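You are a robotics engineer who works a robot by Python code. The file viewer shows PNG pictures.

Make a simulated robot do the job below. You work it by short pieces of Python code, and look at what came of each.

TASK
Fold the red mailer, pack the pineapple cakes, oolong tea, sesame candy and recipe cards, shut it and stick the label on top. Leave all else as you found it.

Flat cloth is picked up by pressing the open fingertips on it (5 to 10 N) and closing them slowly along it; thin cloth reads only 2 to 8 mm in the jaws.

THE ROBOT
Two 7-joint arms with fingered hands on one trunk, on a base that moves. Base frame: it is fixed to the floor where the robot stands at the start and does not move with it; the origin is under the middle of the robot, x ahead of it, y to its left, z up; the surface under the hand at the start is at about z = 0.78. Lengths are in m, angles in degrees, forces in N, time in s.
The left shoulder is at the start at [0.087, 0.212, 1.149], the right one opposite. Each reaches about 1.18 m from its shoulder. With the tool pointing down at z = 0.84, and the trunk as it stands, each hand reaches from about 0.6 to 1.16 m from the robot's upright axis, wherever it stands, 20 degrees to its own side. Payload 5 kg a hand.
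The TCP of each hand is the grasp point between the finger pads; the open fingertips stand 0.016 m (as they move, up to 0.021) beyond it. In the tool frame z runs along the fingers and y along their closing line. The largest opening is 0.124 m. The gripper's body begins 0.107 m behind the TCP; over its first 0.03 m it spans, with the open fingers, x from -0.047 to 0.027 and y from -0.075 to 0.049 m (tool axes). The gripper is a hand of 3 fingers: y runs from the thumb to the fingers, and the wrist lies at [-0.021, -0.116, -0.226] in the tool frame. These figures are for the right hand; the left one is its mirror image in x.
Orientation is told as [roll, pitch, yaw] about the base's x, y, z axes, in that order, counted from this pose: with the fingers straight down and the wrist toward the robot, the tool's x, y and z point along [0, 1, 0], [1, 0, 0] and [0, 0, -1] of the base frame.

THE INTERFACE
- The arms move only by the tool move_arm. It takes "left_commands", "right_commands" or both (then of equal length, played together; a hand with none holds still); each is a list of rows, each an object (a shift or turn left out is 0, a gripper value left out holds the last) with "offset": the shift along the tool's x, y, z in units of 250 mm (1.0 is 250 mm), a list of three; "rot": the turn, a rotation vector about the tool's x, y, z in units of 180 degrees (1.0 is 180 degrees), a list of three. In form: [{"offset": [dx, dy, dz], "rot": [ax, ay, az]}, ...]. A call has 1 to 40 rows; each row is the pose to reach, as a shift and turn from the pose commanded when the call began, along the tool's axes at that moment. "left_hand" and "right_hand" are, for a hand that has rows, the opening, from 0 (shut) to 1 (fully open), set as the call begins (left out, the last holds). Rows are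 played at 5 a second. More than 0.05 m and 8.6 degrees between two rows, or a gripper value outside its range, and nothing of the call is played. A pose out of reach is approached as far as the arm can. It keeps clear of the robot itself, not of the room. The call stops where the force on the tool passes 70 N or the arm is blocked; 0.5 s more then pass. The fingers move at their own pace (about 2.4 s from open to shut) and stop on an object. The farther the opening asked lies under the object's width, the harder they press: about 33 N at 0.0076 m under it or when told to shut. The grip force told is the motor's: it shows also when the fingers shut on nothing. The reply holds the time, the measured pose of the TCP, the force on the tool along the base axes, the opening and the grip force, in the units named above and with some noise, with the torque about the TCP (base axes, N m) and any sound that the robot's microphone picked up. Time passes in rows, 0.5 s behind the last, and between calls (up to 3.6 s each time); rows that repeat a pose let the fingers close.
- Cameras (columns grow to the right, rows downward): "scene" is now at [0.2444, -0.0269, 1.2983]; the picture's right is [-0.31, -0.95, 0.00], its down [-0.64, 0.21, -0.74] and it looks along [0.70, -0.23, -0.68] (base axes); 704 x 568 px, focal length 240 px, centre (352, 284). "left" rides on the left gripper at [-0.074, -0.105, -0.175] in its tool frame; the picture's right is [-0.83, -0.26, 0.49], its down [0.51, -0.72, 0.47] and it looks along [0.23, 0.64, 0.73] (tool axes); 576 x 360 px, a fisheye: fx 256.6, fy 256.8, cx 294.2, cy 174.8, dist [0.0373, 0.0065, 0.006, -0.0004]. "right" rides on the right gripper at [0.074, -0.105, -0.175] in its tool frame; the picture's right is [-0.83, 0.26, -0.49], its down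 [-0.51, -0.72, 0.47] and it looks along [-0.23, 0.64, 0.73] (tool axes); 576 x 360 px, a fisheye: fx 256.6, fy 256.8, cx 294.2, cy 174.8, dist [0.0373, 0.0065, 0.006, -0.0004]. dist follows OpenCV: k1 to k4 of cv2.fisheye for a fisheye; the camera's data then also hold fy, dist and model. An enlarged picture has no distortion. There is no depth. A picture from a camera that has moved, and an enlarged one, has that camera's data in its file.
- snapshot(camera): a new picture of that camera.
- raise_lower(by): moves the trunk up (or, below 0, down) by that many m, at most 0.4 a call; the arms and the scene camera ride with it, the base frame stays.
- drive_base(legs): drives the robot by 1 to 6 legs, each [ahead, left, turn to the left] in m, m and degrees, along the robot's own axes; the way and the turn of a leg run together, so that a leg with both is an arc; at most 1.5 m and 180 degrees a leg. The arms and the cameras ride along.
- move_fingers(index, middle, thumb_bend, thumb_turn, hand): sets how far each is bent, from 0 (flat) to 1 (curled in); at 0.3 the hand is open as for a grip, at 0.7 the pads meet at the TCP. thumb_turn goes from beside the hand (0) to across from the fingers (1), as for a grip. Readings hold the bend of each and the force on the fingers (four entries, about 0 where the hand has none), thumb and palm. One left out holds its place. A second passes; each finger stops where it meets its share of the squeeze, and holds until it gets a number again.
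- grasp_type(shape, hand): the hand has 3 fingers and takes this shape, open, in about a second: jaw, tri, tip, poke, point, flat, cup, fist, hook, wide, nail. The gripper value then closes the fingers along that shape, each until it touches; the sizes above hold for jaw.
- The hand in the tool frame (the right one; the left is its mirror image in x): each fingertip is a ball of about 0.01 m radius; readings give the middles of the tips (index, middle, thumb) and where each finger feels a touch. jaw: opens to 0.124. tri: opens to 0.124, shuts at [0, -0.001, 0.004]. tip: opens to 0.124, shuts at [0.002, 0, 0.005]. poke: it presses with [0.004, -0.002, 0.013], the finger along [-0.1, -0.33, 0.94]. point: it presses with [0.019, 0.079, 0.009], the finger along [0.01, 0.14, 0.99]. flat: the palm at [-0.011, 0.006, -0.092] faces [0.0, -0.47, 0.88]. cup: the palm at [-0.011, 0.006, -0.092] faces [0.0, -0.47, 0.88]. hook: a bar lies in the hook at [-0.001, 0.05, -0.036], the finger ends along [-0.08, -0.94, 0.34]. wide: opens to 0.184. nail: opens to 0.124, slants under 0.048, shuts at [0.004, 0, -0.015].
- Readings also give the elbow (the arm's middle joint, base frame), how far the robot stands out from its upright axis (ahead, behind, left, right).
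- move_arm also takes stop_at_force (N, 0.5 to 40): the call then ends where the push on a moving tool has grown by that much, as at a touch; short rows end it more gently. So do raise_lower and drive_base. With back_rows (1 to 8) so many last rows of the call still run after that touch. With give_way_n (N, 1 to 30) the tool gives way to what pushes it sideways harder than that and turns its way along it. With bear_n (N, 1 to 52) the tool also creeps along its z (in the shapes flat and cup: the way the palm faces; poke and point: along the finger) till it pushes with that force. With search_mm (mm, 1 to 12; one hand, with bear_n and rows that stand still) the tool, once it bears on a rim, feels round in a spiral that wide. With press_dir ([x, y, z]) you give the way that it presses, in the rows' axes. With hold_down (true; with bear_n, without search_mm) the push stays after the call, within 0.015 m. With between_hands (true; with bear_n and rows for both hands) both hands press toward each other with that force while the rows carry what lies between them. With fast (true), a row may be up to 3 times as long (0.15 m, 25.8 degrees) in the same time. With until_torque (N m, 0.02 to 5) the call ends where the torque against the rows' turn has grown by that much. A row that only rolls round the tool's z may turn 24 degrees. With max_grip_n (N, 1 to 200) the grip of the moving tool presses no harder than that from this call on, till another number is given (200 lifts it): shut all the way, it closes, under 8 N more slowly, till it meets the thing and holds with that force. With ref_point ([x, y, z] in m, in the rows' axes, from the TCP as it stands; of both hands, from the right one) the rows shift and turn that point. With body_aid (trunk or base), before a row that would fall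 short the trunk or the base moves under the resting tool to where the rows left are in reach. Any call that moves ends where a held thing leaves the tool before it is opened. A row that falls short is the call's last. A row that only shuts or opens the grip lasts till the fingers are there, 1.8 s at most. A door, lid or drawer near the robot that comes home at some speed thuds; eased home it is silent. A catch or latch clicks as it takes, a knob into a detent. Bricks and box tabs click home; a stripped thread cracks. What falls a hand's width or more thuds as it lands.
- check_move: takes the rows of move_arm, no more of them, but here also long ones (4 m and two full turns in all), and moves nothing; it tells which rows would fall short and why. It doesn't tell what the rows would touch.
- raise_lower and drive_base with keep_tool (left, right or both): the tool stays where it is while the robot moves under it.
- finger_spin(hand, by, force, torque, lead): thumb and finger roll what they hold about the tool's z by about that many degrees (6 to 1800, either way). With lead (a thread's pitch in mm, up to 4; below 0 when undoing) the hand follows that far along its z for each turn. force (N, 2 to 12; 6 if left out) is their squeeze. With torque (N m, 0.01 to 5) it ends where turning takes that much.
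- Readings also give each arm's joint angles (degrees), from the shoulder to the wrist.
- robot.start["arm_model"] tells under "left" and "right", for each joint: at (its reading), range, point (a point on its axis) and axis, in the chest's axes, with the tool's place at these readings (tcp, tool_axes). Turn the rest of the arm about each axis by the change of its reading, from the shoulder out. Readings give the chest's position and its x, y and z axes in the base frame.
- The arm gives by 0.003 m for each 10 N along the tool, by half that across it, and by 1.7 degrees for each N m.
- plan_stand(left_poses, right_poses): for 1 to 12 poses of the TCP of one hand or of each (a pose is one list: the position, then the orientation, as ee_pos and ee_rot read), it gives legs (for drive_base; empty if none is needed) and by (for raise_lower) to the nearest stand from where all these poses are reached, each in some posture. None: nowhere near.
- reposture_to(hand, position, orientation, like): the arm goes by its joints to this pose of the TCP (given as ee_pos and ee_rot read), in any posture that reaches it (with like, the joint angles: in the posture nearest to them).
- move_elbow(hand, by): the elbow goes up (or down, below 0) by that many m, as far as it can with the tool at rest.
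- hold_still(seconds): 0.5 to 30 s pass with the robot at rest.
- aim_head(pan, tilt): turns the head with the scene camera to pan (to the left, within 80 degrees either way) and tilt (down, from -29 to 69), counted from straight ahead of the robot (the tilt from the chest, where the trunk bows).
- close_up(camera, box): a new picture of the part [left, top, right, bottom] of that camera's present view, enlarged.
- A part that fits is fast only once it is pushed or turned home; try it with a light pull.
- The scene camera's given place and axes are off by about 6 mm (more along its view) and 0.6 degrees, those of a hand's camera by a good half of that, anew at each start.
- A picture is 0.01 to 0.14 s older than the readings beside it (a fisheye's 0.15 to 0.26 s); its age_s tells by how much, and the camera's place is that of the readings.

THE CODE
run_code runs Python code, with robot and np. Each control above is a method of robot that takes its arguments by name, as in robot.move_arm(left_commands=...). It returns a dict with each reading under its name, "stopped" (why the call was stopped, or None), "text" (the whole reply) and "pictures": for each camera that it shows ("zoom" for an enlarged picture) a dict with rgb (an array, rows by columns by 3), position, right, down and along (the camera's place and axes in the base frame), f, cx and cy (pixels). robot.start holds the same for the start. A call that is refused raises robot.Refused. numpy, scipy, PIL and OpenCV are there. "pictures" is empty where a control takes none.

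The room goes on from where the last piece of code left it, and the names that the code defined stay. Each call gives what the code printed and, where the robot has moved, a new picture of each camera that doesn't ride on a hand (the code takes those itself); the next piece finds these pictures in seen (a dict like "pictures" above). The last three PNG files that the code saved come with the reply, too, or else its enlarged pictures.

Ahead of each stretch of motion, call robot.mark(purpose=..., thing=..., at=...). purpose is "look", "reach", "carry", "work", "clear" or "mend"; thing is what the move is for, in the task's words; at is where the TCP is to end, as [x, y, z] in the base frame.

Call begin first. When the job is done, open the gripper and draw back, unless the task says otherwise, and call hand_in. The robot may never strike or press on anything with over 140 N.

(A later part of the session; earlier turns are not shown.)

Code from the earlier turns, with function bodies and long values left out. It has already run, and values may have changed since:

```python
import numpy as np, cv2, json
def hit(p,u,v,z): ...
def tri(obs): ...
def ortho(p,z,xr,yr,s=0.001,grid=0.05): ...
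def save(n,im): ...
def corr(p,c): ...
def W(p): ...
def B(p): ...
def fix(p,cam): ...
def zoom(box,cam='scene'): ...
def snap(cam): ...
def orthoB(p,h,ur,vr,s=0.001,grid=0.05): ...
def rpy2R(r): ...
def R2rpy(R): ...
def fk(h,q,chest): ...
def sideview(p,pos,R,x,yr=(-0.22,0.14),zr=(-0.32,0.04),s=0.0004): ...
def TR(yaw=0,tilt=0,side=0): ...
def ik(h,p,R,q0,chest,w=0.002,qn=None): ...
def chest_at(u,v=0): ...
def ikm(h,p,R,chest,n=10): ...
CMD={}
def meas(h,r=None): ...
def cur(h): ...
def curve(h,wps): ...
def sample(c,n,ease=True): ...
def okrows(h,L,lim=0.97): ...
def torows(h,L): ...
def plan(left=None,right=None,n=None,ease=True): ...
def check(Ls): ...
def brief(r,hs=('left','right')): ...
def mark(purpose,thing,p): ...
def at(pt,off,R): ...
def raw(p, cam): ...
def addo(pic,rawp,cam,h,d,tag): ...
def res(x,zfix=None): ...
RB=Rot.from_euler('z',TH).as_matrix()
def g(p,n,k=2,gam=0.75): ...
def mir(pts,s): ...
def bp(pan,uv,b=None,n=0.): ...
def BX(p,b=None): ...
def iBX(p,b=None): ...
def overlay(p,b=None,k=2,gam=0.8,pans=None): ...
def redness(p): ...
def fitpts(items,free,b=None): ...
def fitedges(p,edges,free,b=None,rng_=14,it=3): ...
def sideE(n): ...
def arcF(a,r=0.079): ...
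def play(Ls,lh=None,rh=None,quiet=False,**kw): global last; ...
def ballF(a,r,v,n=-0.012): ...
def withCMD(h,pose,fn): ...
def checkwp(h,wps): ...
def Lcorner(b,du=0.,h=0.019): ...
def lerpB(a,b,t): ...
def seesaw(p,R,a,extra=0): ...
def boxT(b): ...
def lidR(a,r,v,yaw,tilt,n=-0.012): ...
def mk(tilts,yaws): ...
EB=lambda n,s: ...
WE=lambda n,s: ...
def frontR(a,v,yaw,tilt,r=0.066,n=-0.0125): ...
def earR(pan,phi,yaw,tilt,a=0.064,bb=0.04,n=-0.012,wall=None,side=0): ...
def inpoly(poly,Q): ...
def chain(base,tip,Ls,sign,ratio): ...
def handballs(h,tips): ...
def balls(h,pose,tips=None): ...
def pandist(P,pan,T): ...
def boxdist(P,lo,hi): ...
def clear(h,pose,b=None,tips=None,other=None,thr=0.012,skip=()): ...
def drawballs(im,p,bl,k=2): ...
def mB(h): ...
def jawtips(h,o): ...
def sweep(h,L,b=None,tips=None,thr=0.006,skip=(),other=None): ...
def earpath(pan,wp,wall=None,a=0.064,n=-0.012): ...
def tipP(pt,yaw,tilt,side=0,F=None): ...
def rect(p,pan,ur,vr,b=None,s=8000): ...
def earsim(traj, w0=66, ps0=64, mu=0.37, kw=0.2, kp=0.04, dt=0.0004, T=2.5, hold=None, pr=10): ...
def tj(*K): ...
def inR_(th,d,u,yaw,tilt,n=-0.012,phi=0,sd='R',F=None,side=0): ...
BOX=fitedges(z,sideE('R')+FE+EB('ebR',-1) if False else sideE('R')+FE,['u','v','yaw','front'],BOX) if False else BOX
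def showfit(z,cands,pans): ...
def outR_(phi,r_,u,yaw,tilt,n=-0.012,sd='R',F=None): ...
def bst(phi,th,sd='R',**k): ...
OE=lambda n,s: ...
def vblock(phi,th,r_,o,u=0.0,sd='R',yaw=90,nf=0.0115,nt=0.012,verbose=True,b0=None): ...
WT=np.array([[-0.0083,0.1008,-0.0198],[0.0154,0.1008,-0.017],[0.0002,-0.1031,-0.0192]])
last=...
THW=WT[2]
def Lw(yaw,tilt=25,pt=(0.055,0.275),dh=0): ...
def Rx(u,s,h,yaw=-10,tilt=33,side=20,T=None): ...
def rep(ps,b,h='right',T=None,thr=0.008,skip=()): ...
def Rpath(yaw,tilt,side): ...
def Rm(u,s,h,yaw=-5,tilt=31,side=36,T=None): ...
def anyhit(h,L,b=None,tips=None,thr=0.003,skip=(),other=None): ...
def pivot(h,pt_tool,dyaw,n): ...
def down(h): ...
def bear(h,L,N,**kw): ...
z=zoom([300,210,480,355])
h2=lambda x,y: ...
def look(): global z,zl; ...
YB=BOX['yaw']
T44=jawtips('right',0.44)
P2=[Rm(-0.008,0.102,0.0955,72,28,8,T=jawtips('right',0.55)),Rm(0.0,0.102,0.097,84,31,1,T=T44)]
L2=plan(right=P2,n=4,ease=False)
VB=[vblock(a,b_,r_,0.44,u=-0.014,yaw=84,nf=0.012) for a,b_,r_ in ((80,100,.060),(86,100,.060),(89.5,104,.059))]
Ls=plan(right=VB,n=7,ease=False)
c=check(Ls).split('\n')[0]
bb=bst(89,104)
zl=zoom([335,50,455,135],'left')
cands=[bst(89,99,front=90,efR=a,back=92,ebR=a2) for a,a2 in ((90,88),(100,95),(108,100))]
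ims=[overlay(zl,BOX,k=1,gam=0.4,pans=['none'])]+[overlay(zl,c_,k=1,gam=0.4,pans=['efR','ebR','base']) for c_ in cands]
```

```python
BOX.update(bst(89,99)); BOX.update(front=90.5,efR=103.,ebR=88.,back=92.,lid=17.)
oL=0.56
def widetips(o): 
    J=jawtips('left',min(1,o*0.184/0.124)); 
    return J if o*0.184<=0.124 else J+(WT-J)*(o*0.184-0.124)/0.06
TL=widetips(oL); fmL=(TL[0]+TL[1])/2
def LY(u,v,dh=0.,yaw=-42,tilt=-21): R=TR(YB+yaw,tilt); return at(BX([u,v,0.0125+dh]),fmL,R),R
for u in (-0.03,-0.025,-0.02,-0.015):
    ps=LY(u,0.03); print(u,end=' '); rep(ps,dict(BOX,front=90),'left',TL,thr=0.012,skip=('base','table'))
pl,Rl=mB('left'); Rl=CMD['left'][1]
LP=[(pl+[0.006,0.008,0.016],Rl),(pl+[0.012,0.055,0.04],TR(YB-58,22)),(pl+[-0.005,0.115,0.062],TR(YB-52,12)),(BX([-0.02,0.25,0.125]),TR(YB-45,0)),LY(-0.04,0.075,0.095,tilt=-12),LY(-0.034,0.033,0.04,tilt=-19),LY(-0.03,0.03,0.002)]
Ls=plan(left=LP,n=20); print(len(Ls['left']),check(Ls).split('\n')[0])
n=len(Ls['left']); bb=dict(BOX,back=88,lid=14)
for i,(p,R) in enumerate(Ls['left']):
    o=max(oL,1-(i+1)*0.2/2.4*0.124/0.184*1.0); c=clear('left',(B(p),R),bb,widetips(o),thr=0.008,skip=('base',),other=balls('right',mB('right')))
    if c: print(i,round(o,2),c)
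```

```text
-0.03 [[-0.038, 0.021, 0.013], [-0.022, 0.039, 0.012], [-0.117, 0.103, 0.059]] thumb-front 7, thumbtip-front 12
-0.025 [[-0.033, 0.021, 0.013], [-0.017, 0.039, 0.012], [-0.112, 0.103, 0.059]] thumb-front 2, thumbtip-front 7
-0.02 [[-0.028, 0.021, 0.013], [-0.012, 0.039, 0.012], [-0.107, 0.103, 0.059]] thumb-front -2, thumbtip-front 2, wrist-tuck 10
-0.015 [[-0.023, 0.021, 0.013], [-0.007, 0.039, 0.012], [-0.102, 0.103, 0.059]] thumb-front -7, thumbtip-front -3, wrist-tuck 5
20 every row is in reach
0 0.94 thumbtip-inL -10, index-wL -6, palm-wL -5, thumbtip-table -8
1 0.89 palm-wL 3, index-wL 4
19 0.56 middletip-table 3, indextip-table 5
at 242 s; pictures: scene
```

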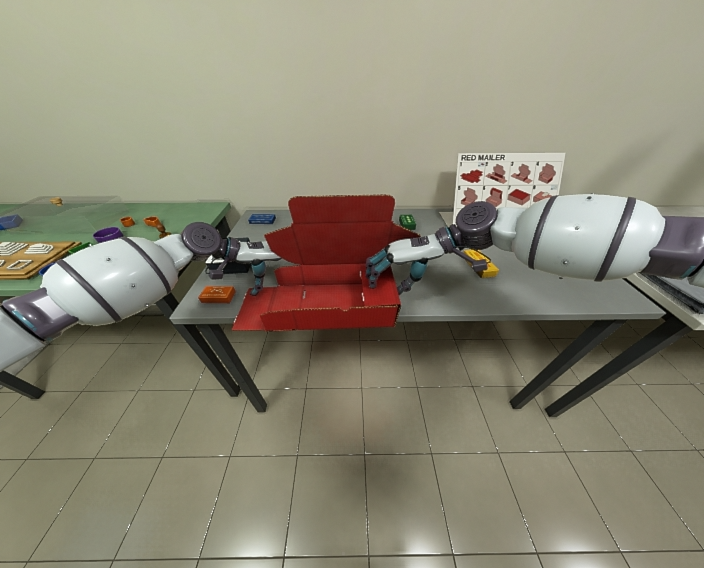

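```python
mark('mend','red mailer: free the front right ear',LY(-0.026,0.03)[0])
La=plan(left=LP[:2],n=4,ease=False)
r=play(La,quiet=True); print(r['stopped'])
LPb=LP[2:4]+[LY(-0.038,0.075,0.095,tilt=-12),LY(-0.031,0.033,0.04,tilt=-19),LY(-0.026,0.03,0.001)]
Lb=plan(left=LPb,n=15); c=check(Lb).split('\n')[0]; print(c)
if 'every row' in c and not r['stopped']:
    r=play(Lb,lh=oL); r=bear('left',[CMD['left']]*3,25); brief(r,['right'])
z=zoom([230,170,480,360]); save('a.png',overlay(z,BOX,k=2,pans=['outR','inR','front','back'])); g(snap('left'),'b.png')
```

```text
None
every row is in reach
t 247.9 stopped: None
left tcp [-0.267   0.0731  0.0403] err [ 0.0001 -0.0012 -0.0011] F [0.2 0.1 0.9] gap 0.1042 grip 0.1 ff [0.7, 0.0, 0.1, 0.1, 0.1, 0.1] q [109, 42, -81, 111, 72, -79, 28]
    tips [[-0.2303, 0.031, 0.0143], [-0.2143, 0.05, 0.0147], [-0.3132, 0.1123, 0.0594]] elbow [-0.47  0.5   0.28]
  > left_touch: [[-0.0133, 0.068, 0.0147], -, -]
  > right_touch: [-, [-0.0225, 0.0347, 0.0154], -]
  > left joints allow a turn about the tool's z of: [170.0, -120.0]
t 249.0 stopped: None
left tcp [-0.2654  0.0714  0.0377] err [ 0.0018 -0.0028 -0.0037] F [ 0.8  0.1 18.7] gap 0.1018 grip 0.1 ff [10.8, 7.4, 0.1, 0.0, 0.0, 0.1] q [108, 43, -81, 111, 71, -77, 28]
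    tips [[-0.23, 0.0304, 0.0133], [-0.2135, 0.0461, 0.0144], [-0.312, 0.1112, 0.0547]] elbow [-0.48  0.5   0.27]
  > left_mean force: [0.87, 0.3, 14.41]
  > left_still pressing with: 25
  > left_touch: [[-0.0132, 0.0639, 0.0147], [0.011, 0.0604, 0.0162], -]
  > right_mean force: [0.59, 0.29, 2.12]
  > right_touch: [-, [-0.0203, 0.034, 0.0154], -]
  > left joints allow a turn about the tool's z of: [170.0, -110.0]
t 249.0 stopped: None
right tcp [-0.2055 -0.0988  0.0796] err [-0.0004  0.0016 -0.0006] F [1.2 0.6 1.8] gap 0.0552 grip 0.1 ff [0.0, 2.0, 0.0, 0.0, 0.0, 0.2] q [-57, 129, 75, 97, 144, -41, -73]
    tips [[-0.2121, -0.0619, 0.087], [-0.1877, -0.0632, 0.0872], [-0.2089, -0.1345, 0.0621]] elbow [-0.52 -0.57  0.36]
  > left_mean force: [0.87, 0.3, 14.41]
  > left_still pressing with: 25
  > left_touch: [[-0.0132, 0.0639, 0.0147], [0.011, 0.0604, 0.0162], -]
  > right_mean force: [0.59, 0.29, 2.12]
  > right_touch: [-, [-0.0203, 0.034, 0.0154], -]
  > left joints allow a turn about the tool's z of: [170.0, -110.0]
at 249 s; pictures: scene, a.png, b.png
```

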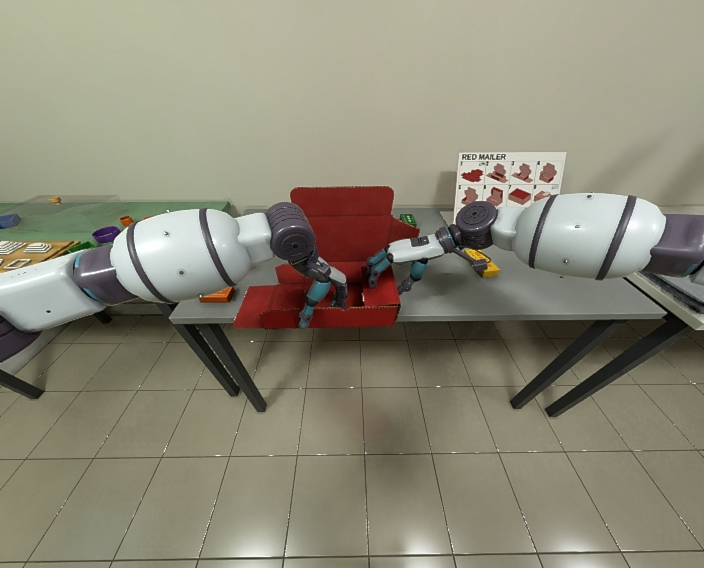

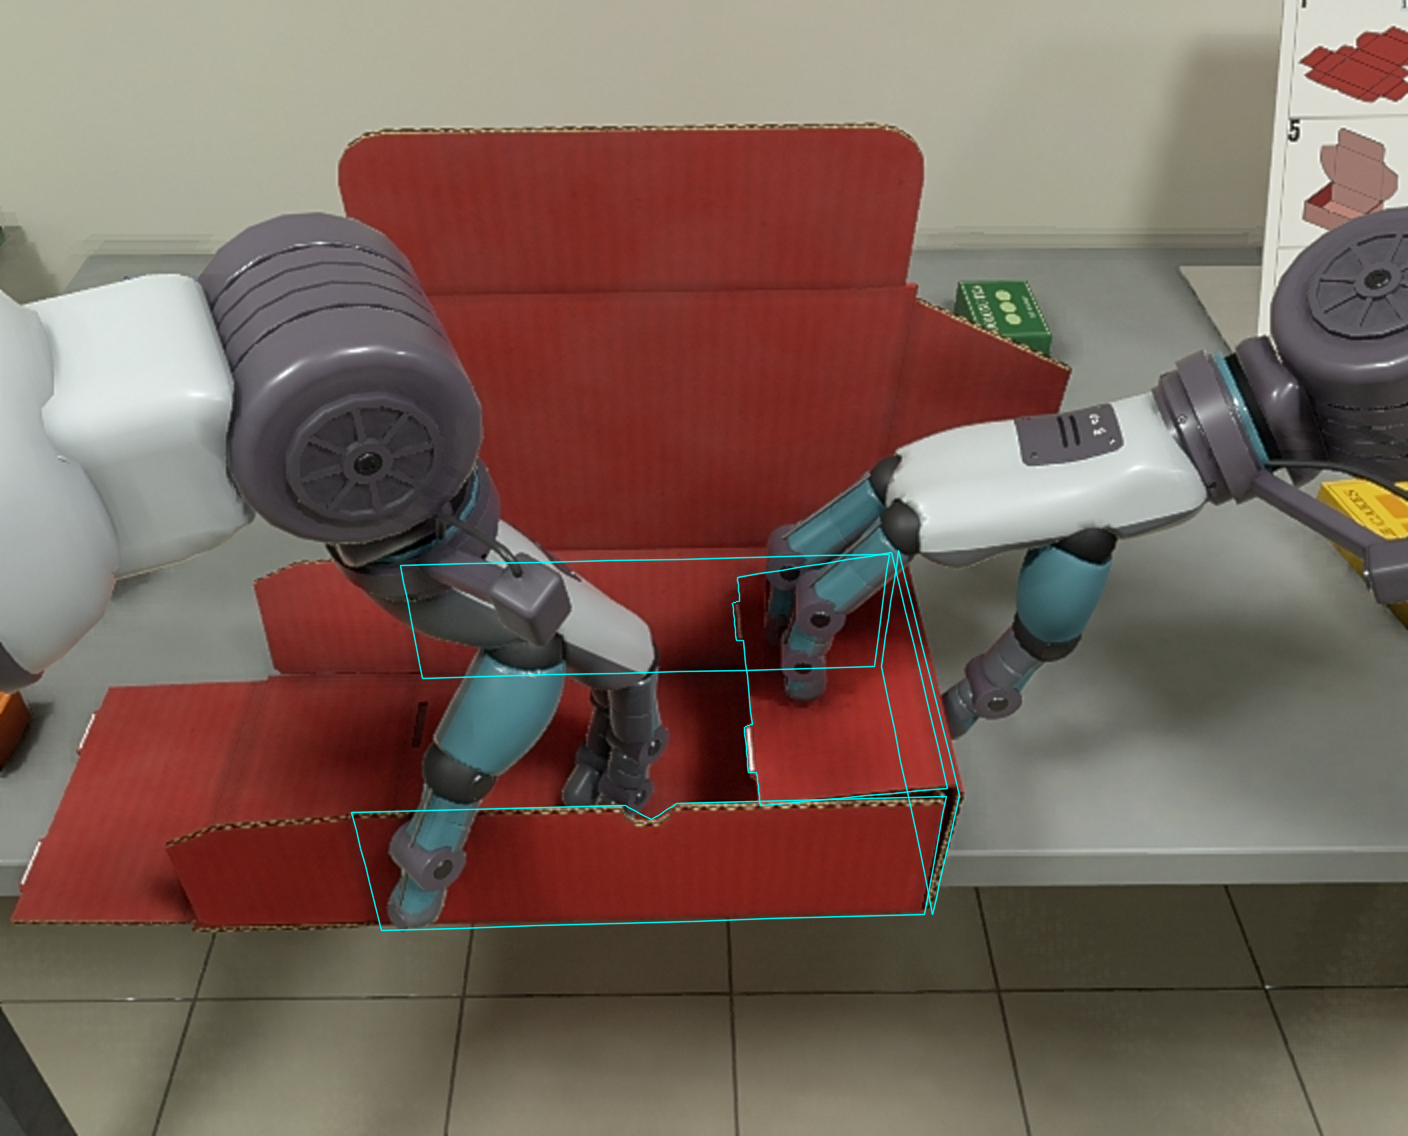

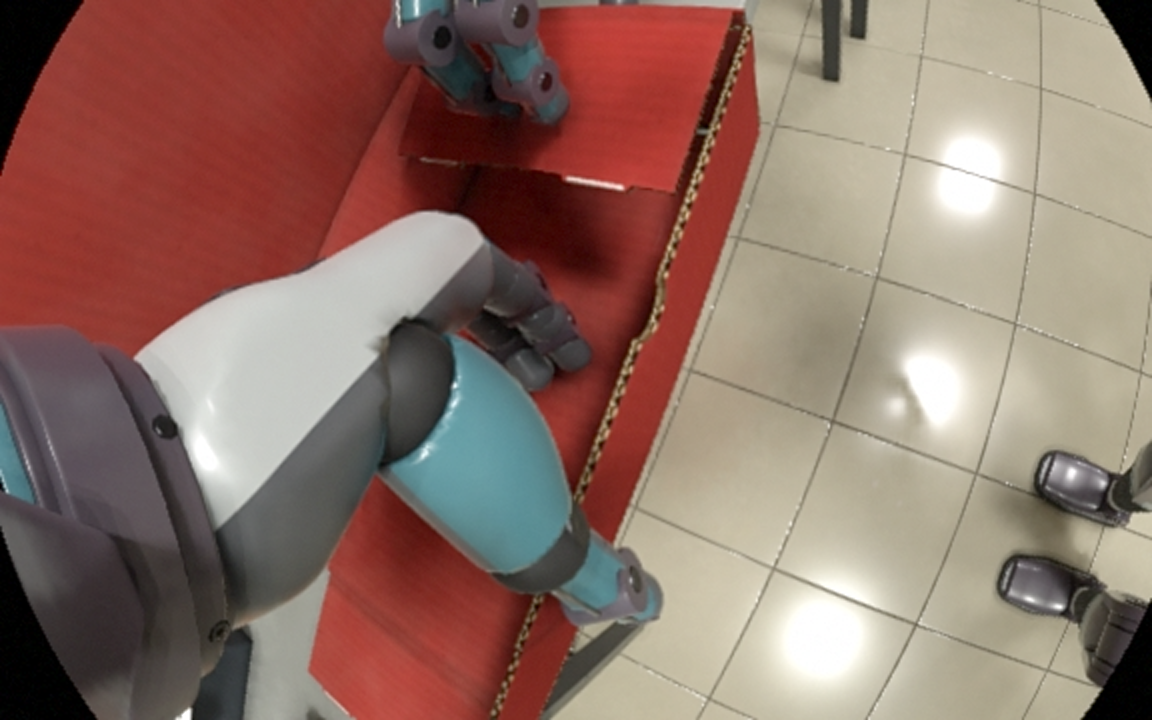

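```python
zl=zoom([320,0,400,80],'left'); z=zoom([365,290,410,335])
save('a.png',overlay(zl,BOX,k=2,gam=0.45,pans=['none'])); save('b.png',overlay(zl,dict(bst(88,103),front=89,efR=103),k=2,gam=0.45,pans=['efR','inR','front'])); save('c.png',overlay(z,BOX,k=2,gam=0.5,pans=['none']))
```

```text
at 249 s; pictures: a.png, b.png, c.png
```

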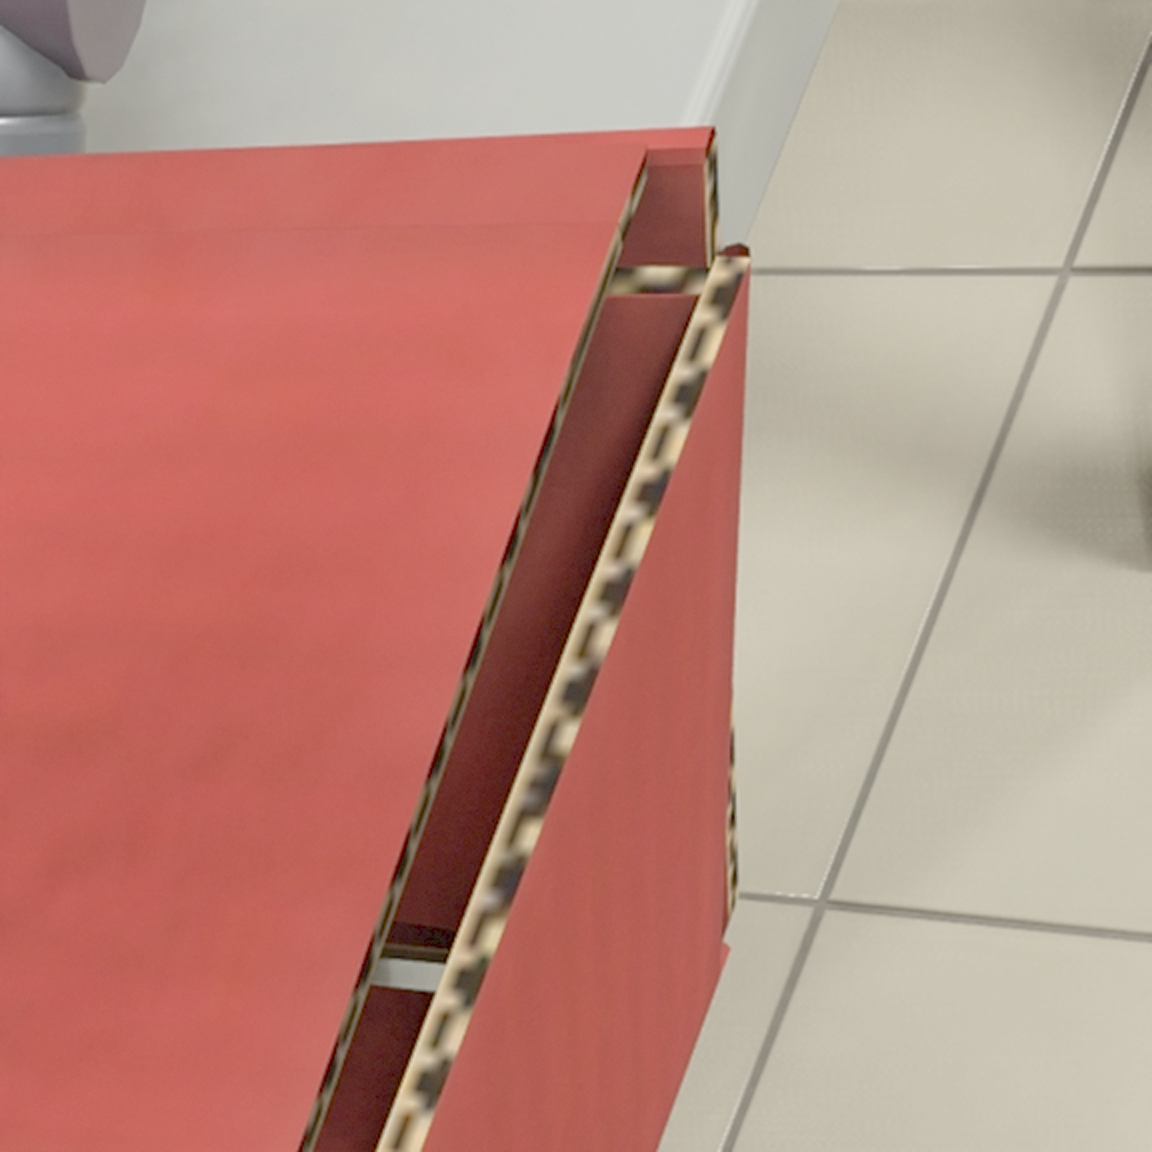

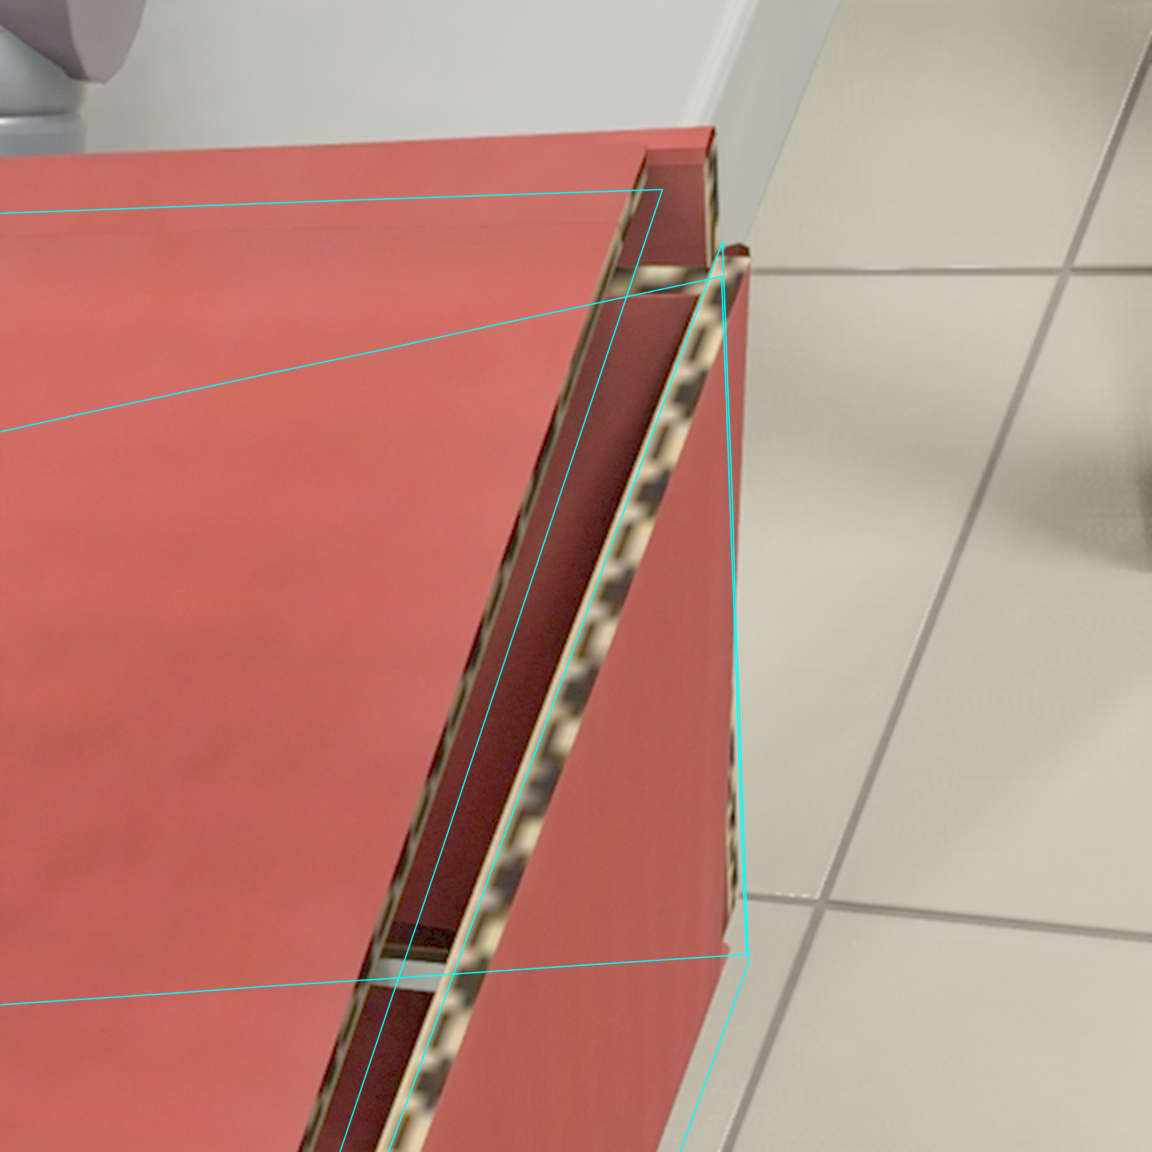

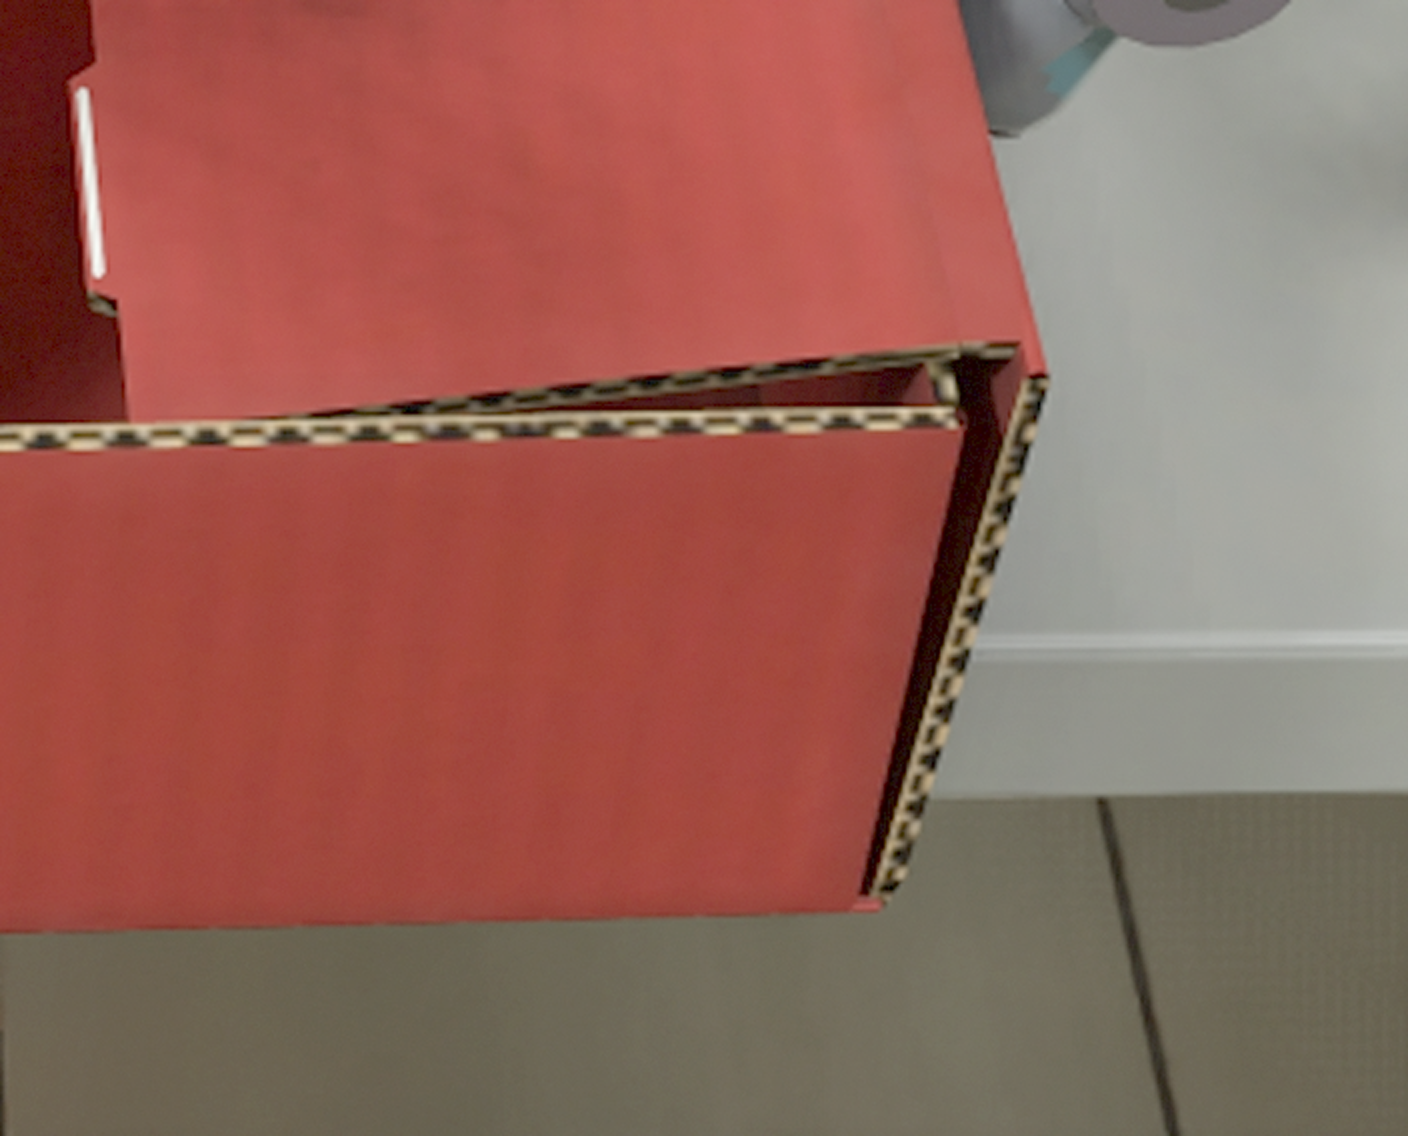

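```python
BOX.update(front=89.,efR=88.,ebR=88.,back=89.,lid=13.)
def Pin(s_t,h_t,tilt,o,u=-0.014,yaw=86,side=-6,sd='R'):
    h='right' if sd=='R' else 'left'; sg=-1 if sd=='R' else 1; R=TR(YB-sg*yaw,tilt,-sg*side); return at(BX([u,sg*s_t,h_t]),jawtips(h,o)[2],R),R
oth=balls('left',mB('left'))
A=[Pin(0.1455,0.056,12,.44,yaw=85,side=-3),Pin(0.1455,0.05,4,.44)]; Bq=[Pin(0.146,0.045,3,.28)]; C=[Pin(0.146,0.041,2,.13)]
for ps,o,th in ((A[0],.44,116),(A[1],.44,129),(Bq[0],.28,147),(C[0],.13,168)):
    T=jawtips('right',o); print(np.round([iBX(ps[0]+RB.T@ps[1]@t) for t in T],3).tolist(),clear('right',ps,bst(90,th),T,thr=0.012,other=oth,skip=('efR','ebR')))
c=checkwp('right',A+Bq+C); print(c)
if 'every row' in c:
    mark('work','red mailer: roll right inner wall down',C[0][0])
    r=play(plan(right=A,n=5,ease=False))
    if not r['stopped'] and r['right_finger forces'][1]<9: r=play(plan(right=Bq,n=2,ease=False),rh=0.28)
    if not r['stopped'] and r['right_finger forces'][1]<9: r=play(plan(right=C,n=2,ease=False),rh=0.13)
z=zoom([320,230,440,340]); save('a.png',overlay(z,BOX,k=2,gam=0.6,pans=['none'])); zl=zoom([220,0,400,150],'left'); save('b.png',overlay(zl,BOX,k=2,gam=0.55,pans=['none']))
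```

```text
[[-0.016, -0.072, 0.07], [0.008, -0.073, 0.07], [-0.014, -0.146, 0.056]] thumbtip-outR 1, thumb-outR 9, middletip-inR -1, indextip-inR -1
[[-0.017, -0.071, 0.053], [0.007, -0.072, 0.055], [-0.014, -0.146, 0.05]] thumbtip-outR 1, thumb-outR 7, thumb-spR 9, indextip-inR -1, middletip-inR 0
[[-0.018, -0.091, 0.046], [0.006, -0.092, 0.048], [-0.014, -0.146, 0.045]] thumbtip-outR 1, thumb-outR 9, middletip-inR -2, indextip-inR -2
[[-0.019, -0.109, 0.04], [0.005, -0.11, 0.043], [-0.014, -0.146, 0.041]] thumbtip-outR 1, thumb-outR 10, middletip-outR 11, middletip-inR -4, indextip-inR -3, index-inR 8, middle-inR 11
every row is in reach
t 250.5 stopped: None
right tcp [-0.2094 -0.0964  0.0599] err [-0.0027  0.0008  0.0005] F [-0.1  1.1  2. ] gap 0.0541 grip 0.2 ff [0.0, 1.8, 0.0, 0.1, 0.1, 0.0] q [-45, 134, 62, 101, 127, -36, -57]
    tips [[-0.2168, -0.0591, 0.0561], [-0.1925, -0.0596, 0.0585], [-0.2113, -0.1356, 0.053]] elbow [-0.49 -0.54  0.43]
  > left_still pressing with: 25
  > left_touch: [[-0.0145, 0.0658, 0.0148], [0.0107, 0.0614, 0.016], -]
  > right_touch: [-, [-0.0096, 0.0353, 0.0169], -]
  > right joints allow a turn about the tool's z of: [20.0, -60.0]
t 251.5 stopped: None
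right tcp [-0.2092 -0.1054  0.0506] err [-0.0021  0.0017 -0.0022] F [0.3 0.8 0.9] gap 0.0494 grip 5.2 ff [1.4, 0.7, 0.1, 0.1, 0.0, 0.0] q [-45, 134, 61, 101, 127, -37, -58]
    tips [[-0.2158, -0.0666, 0.0475], [-0.1916, -0.0686, 0.0503], [-0.2103, -0.1348, 0.0452]] elbow [-0.49 -0.54  0.43]
  > left_still pressing with: 25
  > left_touch: [[-0.0136, 0.0731, 0.0129], [0.0115, 0.0611, 0.0168], -]
  > right_touch: [[0.0099, 0.032, 0.0101], [-0.0148, 0.0319, 0.0099], -]
  > right joints allow a turn about the tool's z of: [20.0, -70.0]
t 252.5 stopped: None
right tcp [-0.2095 -0.1154  0.0464] err [-0.0021  0.0007 -0.0005] F [-1.   3.3  1. ] gap 0.0454 grip 5.1 ff [1.8, 1.1, 0.1, 0.1, 0.0, 0.1] q [-44, 134, 60, 102, 125, -36, -57]
    tips [[-0.2168, -0.0791, 0.0417], [-0.1913, -0.0809, 0.0444], [-0.212, -0.141, 0.0427]] elbow [-0.5  -0.54  0.43]
  > left_still pressing with: 25
  > left_touch: [[-0.0148, 0.072, 0.0132], [0.0105, 0.0626, 0.0168], -]
  > right_touch: [[0.0084, 0.0283, 0.0077], [-0.0162, 0.029, 0.009], -]
  > right joints allow a turn about the tool's z of: [20.0, -70.0]
at 254 s; pictures: scene, a.png, b.png
```

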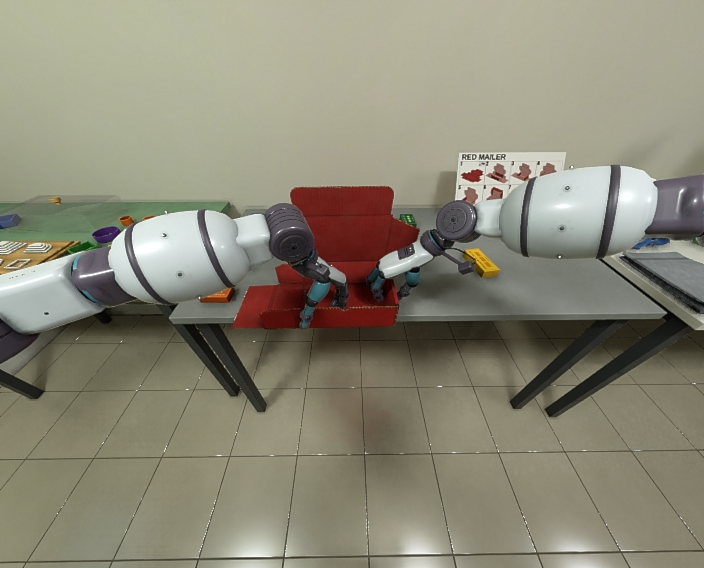

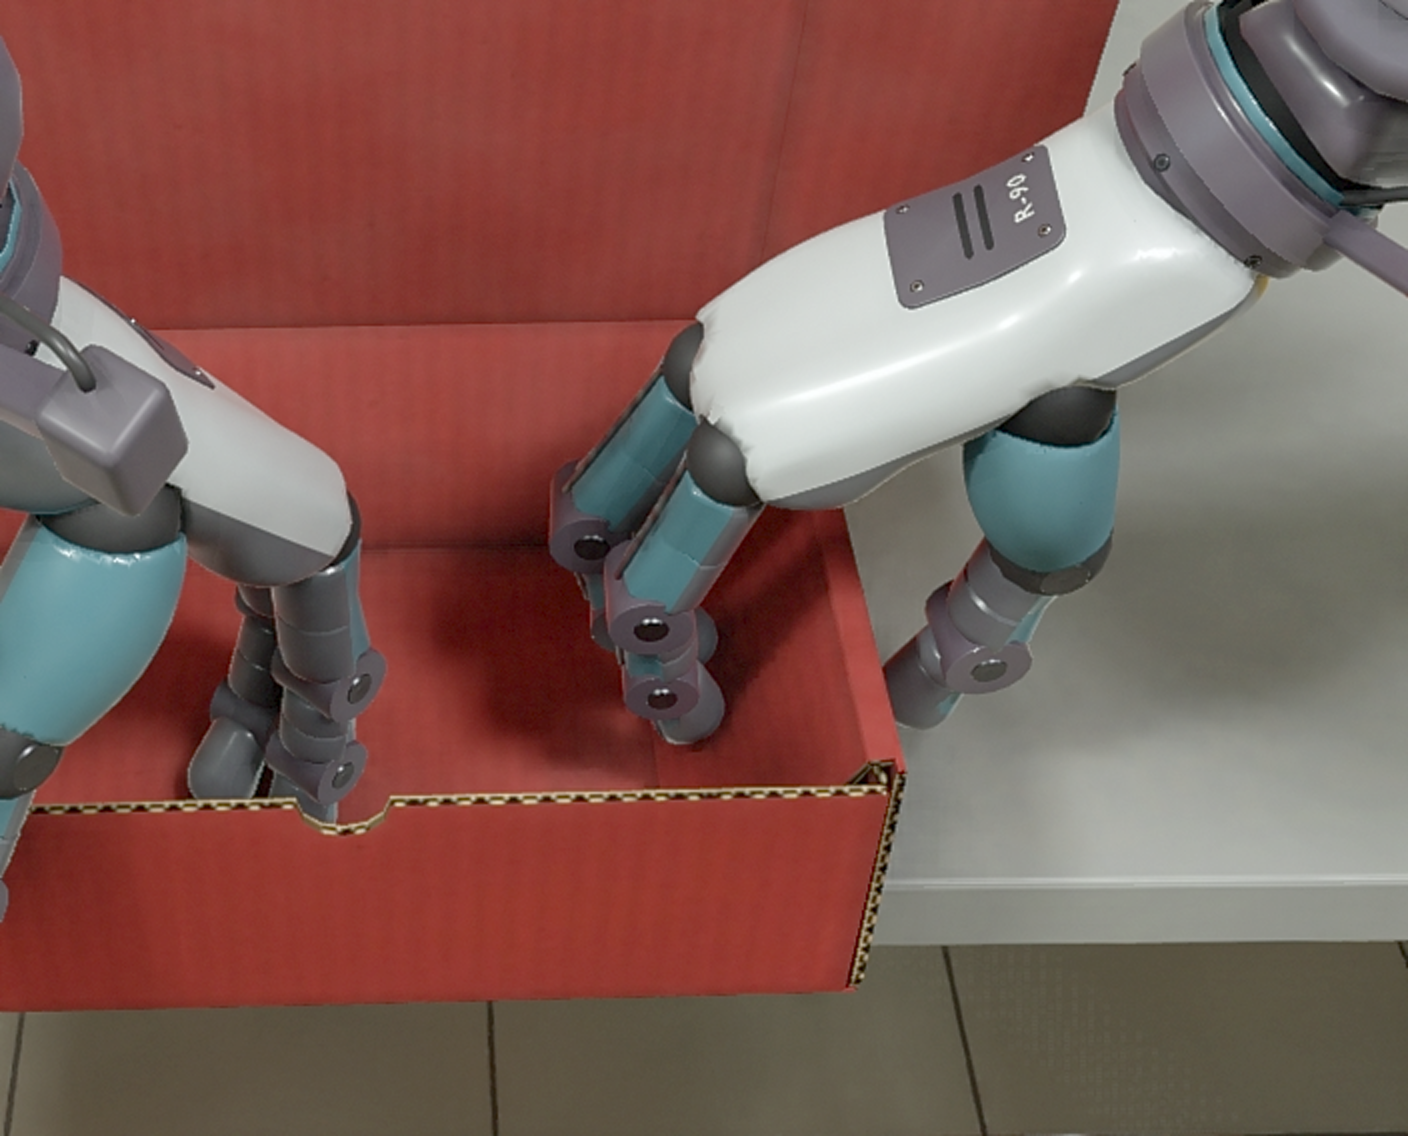

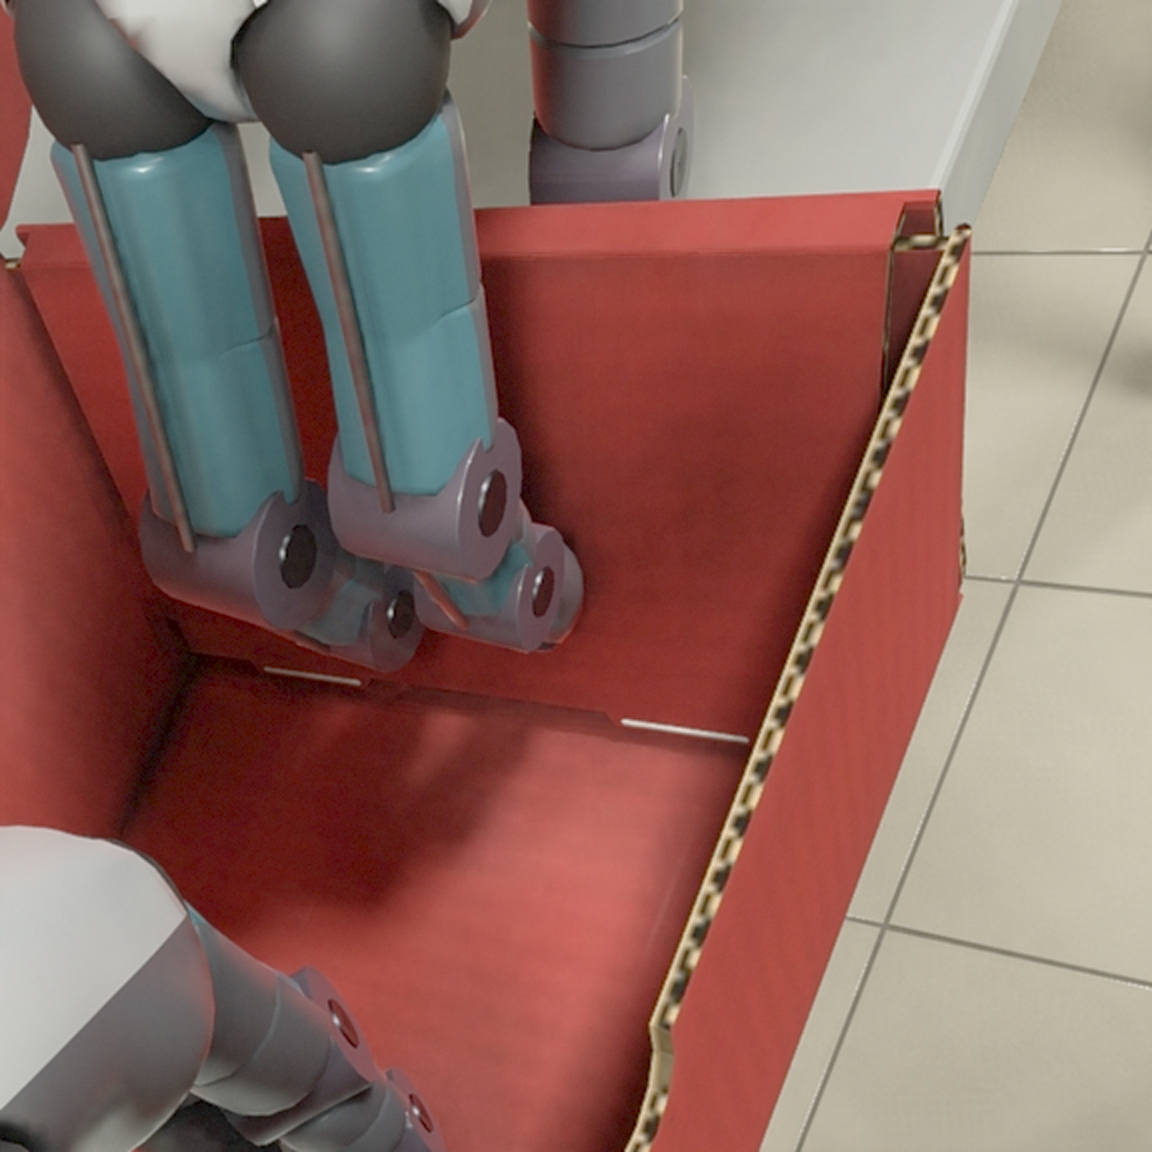

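```python
p,R=CMD['right']; pB=B(p)+[0,-0.001,-0.003]
mark('work','red mailer: press right inner wall out against the ears',pB)
r=play({'right':[(W(pB),R)]*5},rh=0.0,max_grip_n=20)
print([l for l in r['text'].split('\n') if 'sound' in l.lower() or 'click' in l.lower() or 'hear' in l.lower()], r['right_fingertips'])
z=zoom([320,230,440,340]); save('a.png',overlay(z,BOX,k=2,gam=0.6,pans=['none'])); zl=zoom([220,0,400,150],'left'); save('b.png',overlay(zl,BOX,k=2,gam=0.55,pans=['none']))
```

```text
t 255.6 stopped: None
right tcp [-0.2075 -0.1157  0.0447] err [-0.0001  0.0013  0.0008] F [1.1 3.7 3.3] gap 0.0261 grip 19.7 ff [9.9, 6.2, 0.0, 0.0, 11.4, 0.0] q [-44, 134, 60, 101, 125, -36, -57]
    tips [[-0.2143, -0.0903, 0.0398], [-0.1905, -0.0906, 0.0419], [-0.2093, -0.1275, 0.0427]] elbow [-0.5  -0.54  0.43]
  > left_mean force: [1.98, -3.19, 24.29]
  > left_still pressing with: 25
  > left_touch: [[-0.0132, 0.0612, 0.0163], [0.0107, 0.0637, 0.0143], -]
  > right_mean force: [-1.14, 5.35, 3.11]
  > right_touch: [[0.0094, 0.0175, 0.006], [-0.0158, 0.0194, 0.0059], [0.0009, -0.004, 0.0008]]
  > right joints allow a turn about the tool's z of: [20.0, -70.0]
[] [[0.0086, 0.0249, 0.0049], [-0.0153, 0.0259, 0.0053], [0.0013, -0.0119, 0.0015]]
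at 256 s; pictures: scene, a.png, b.png
```

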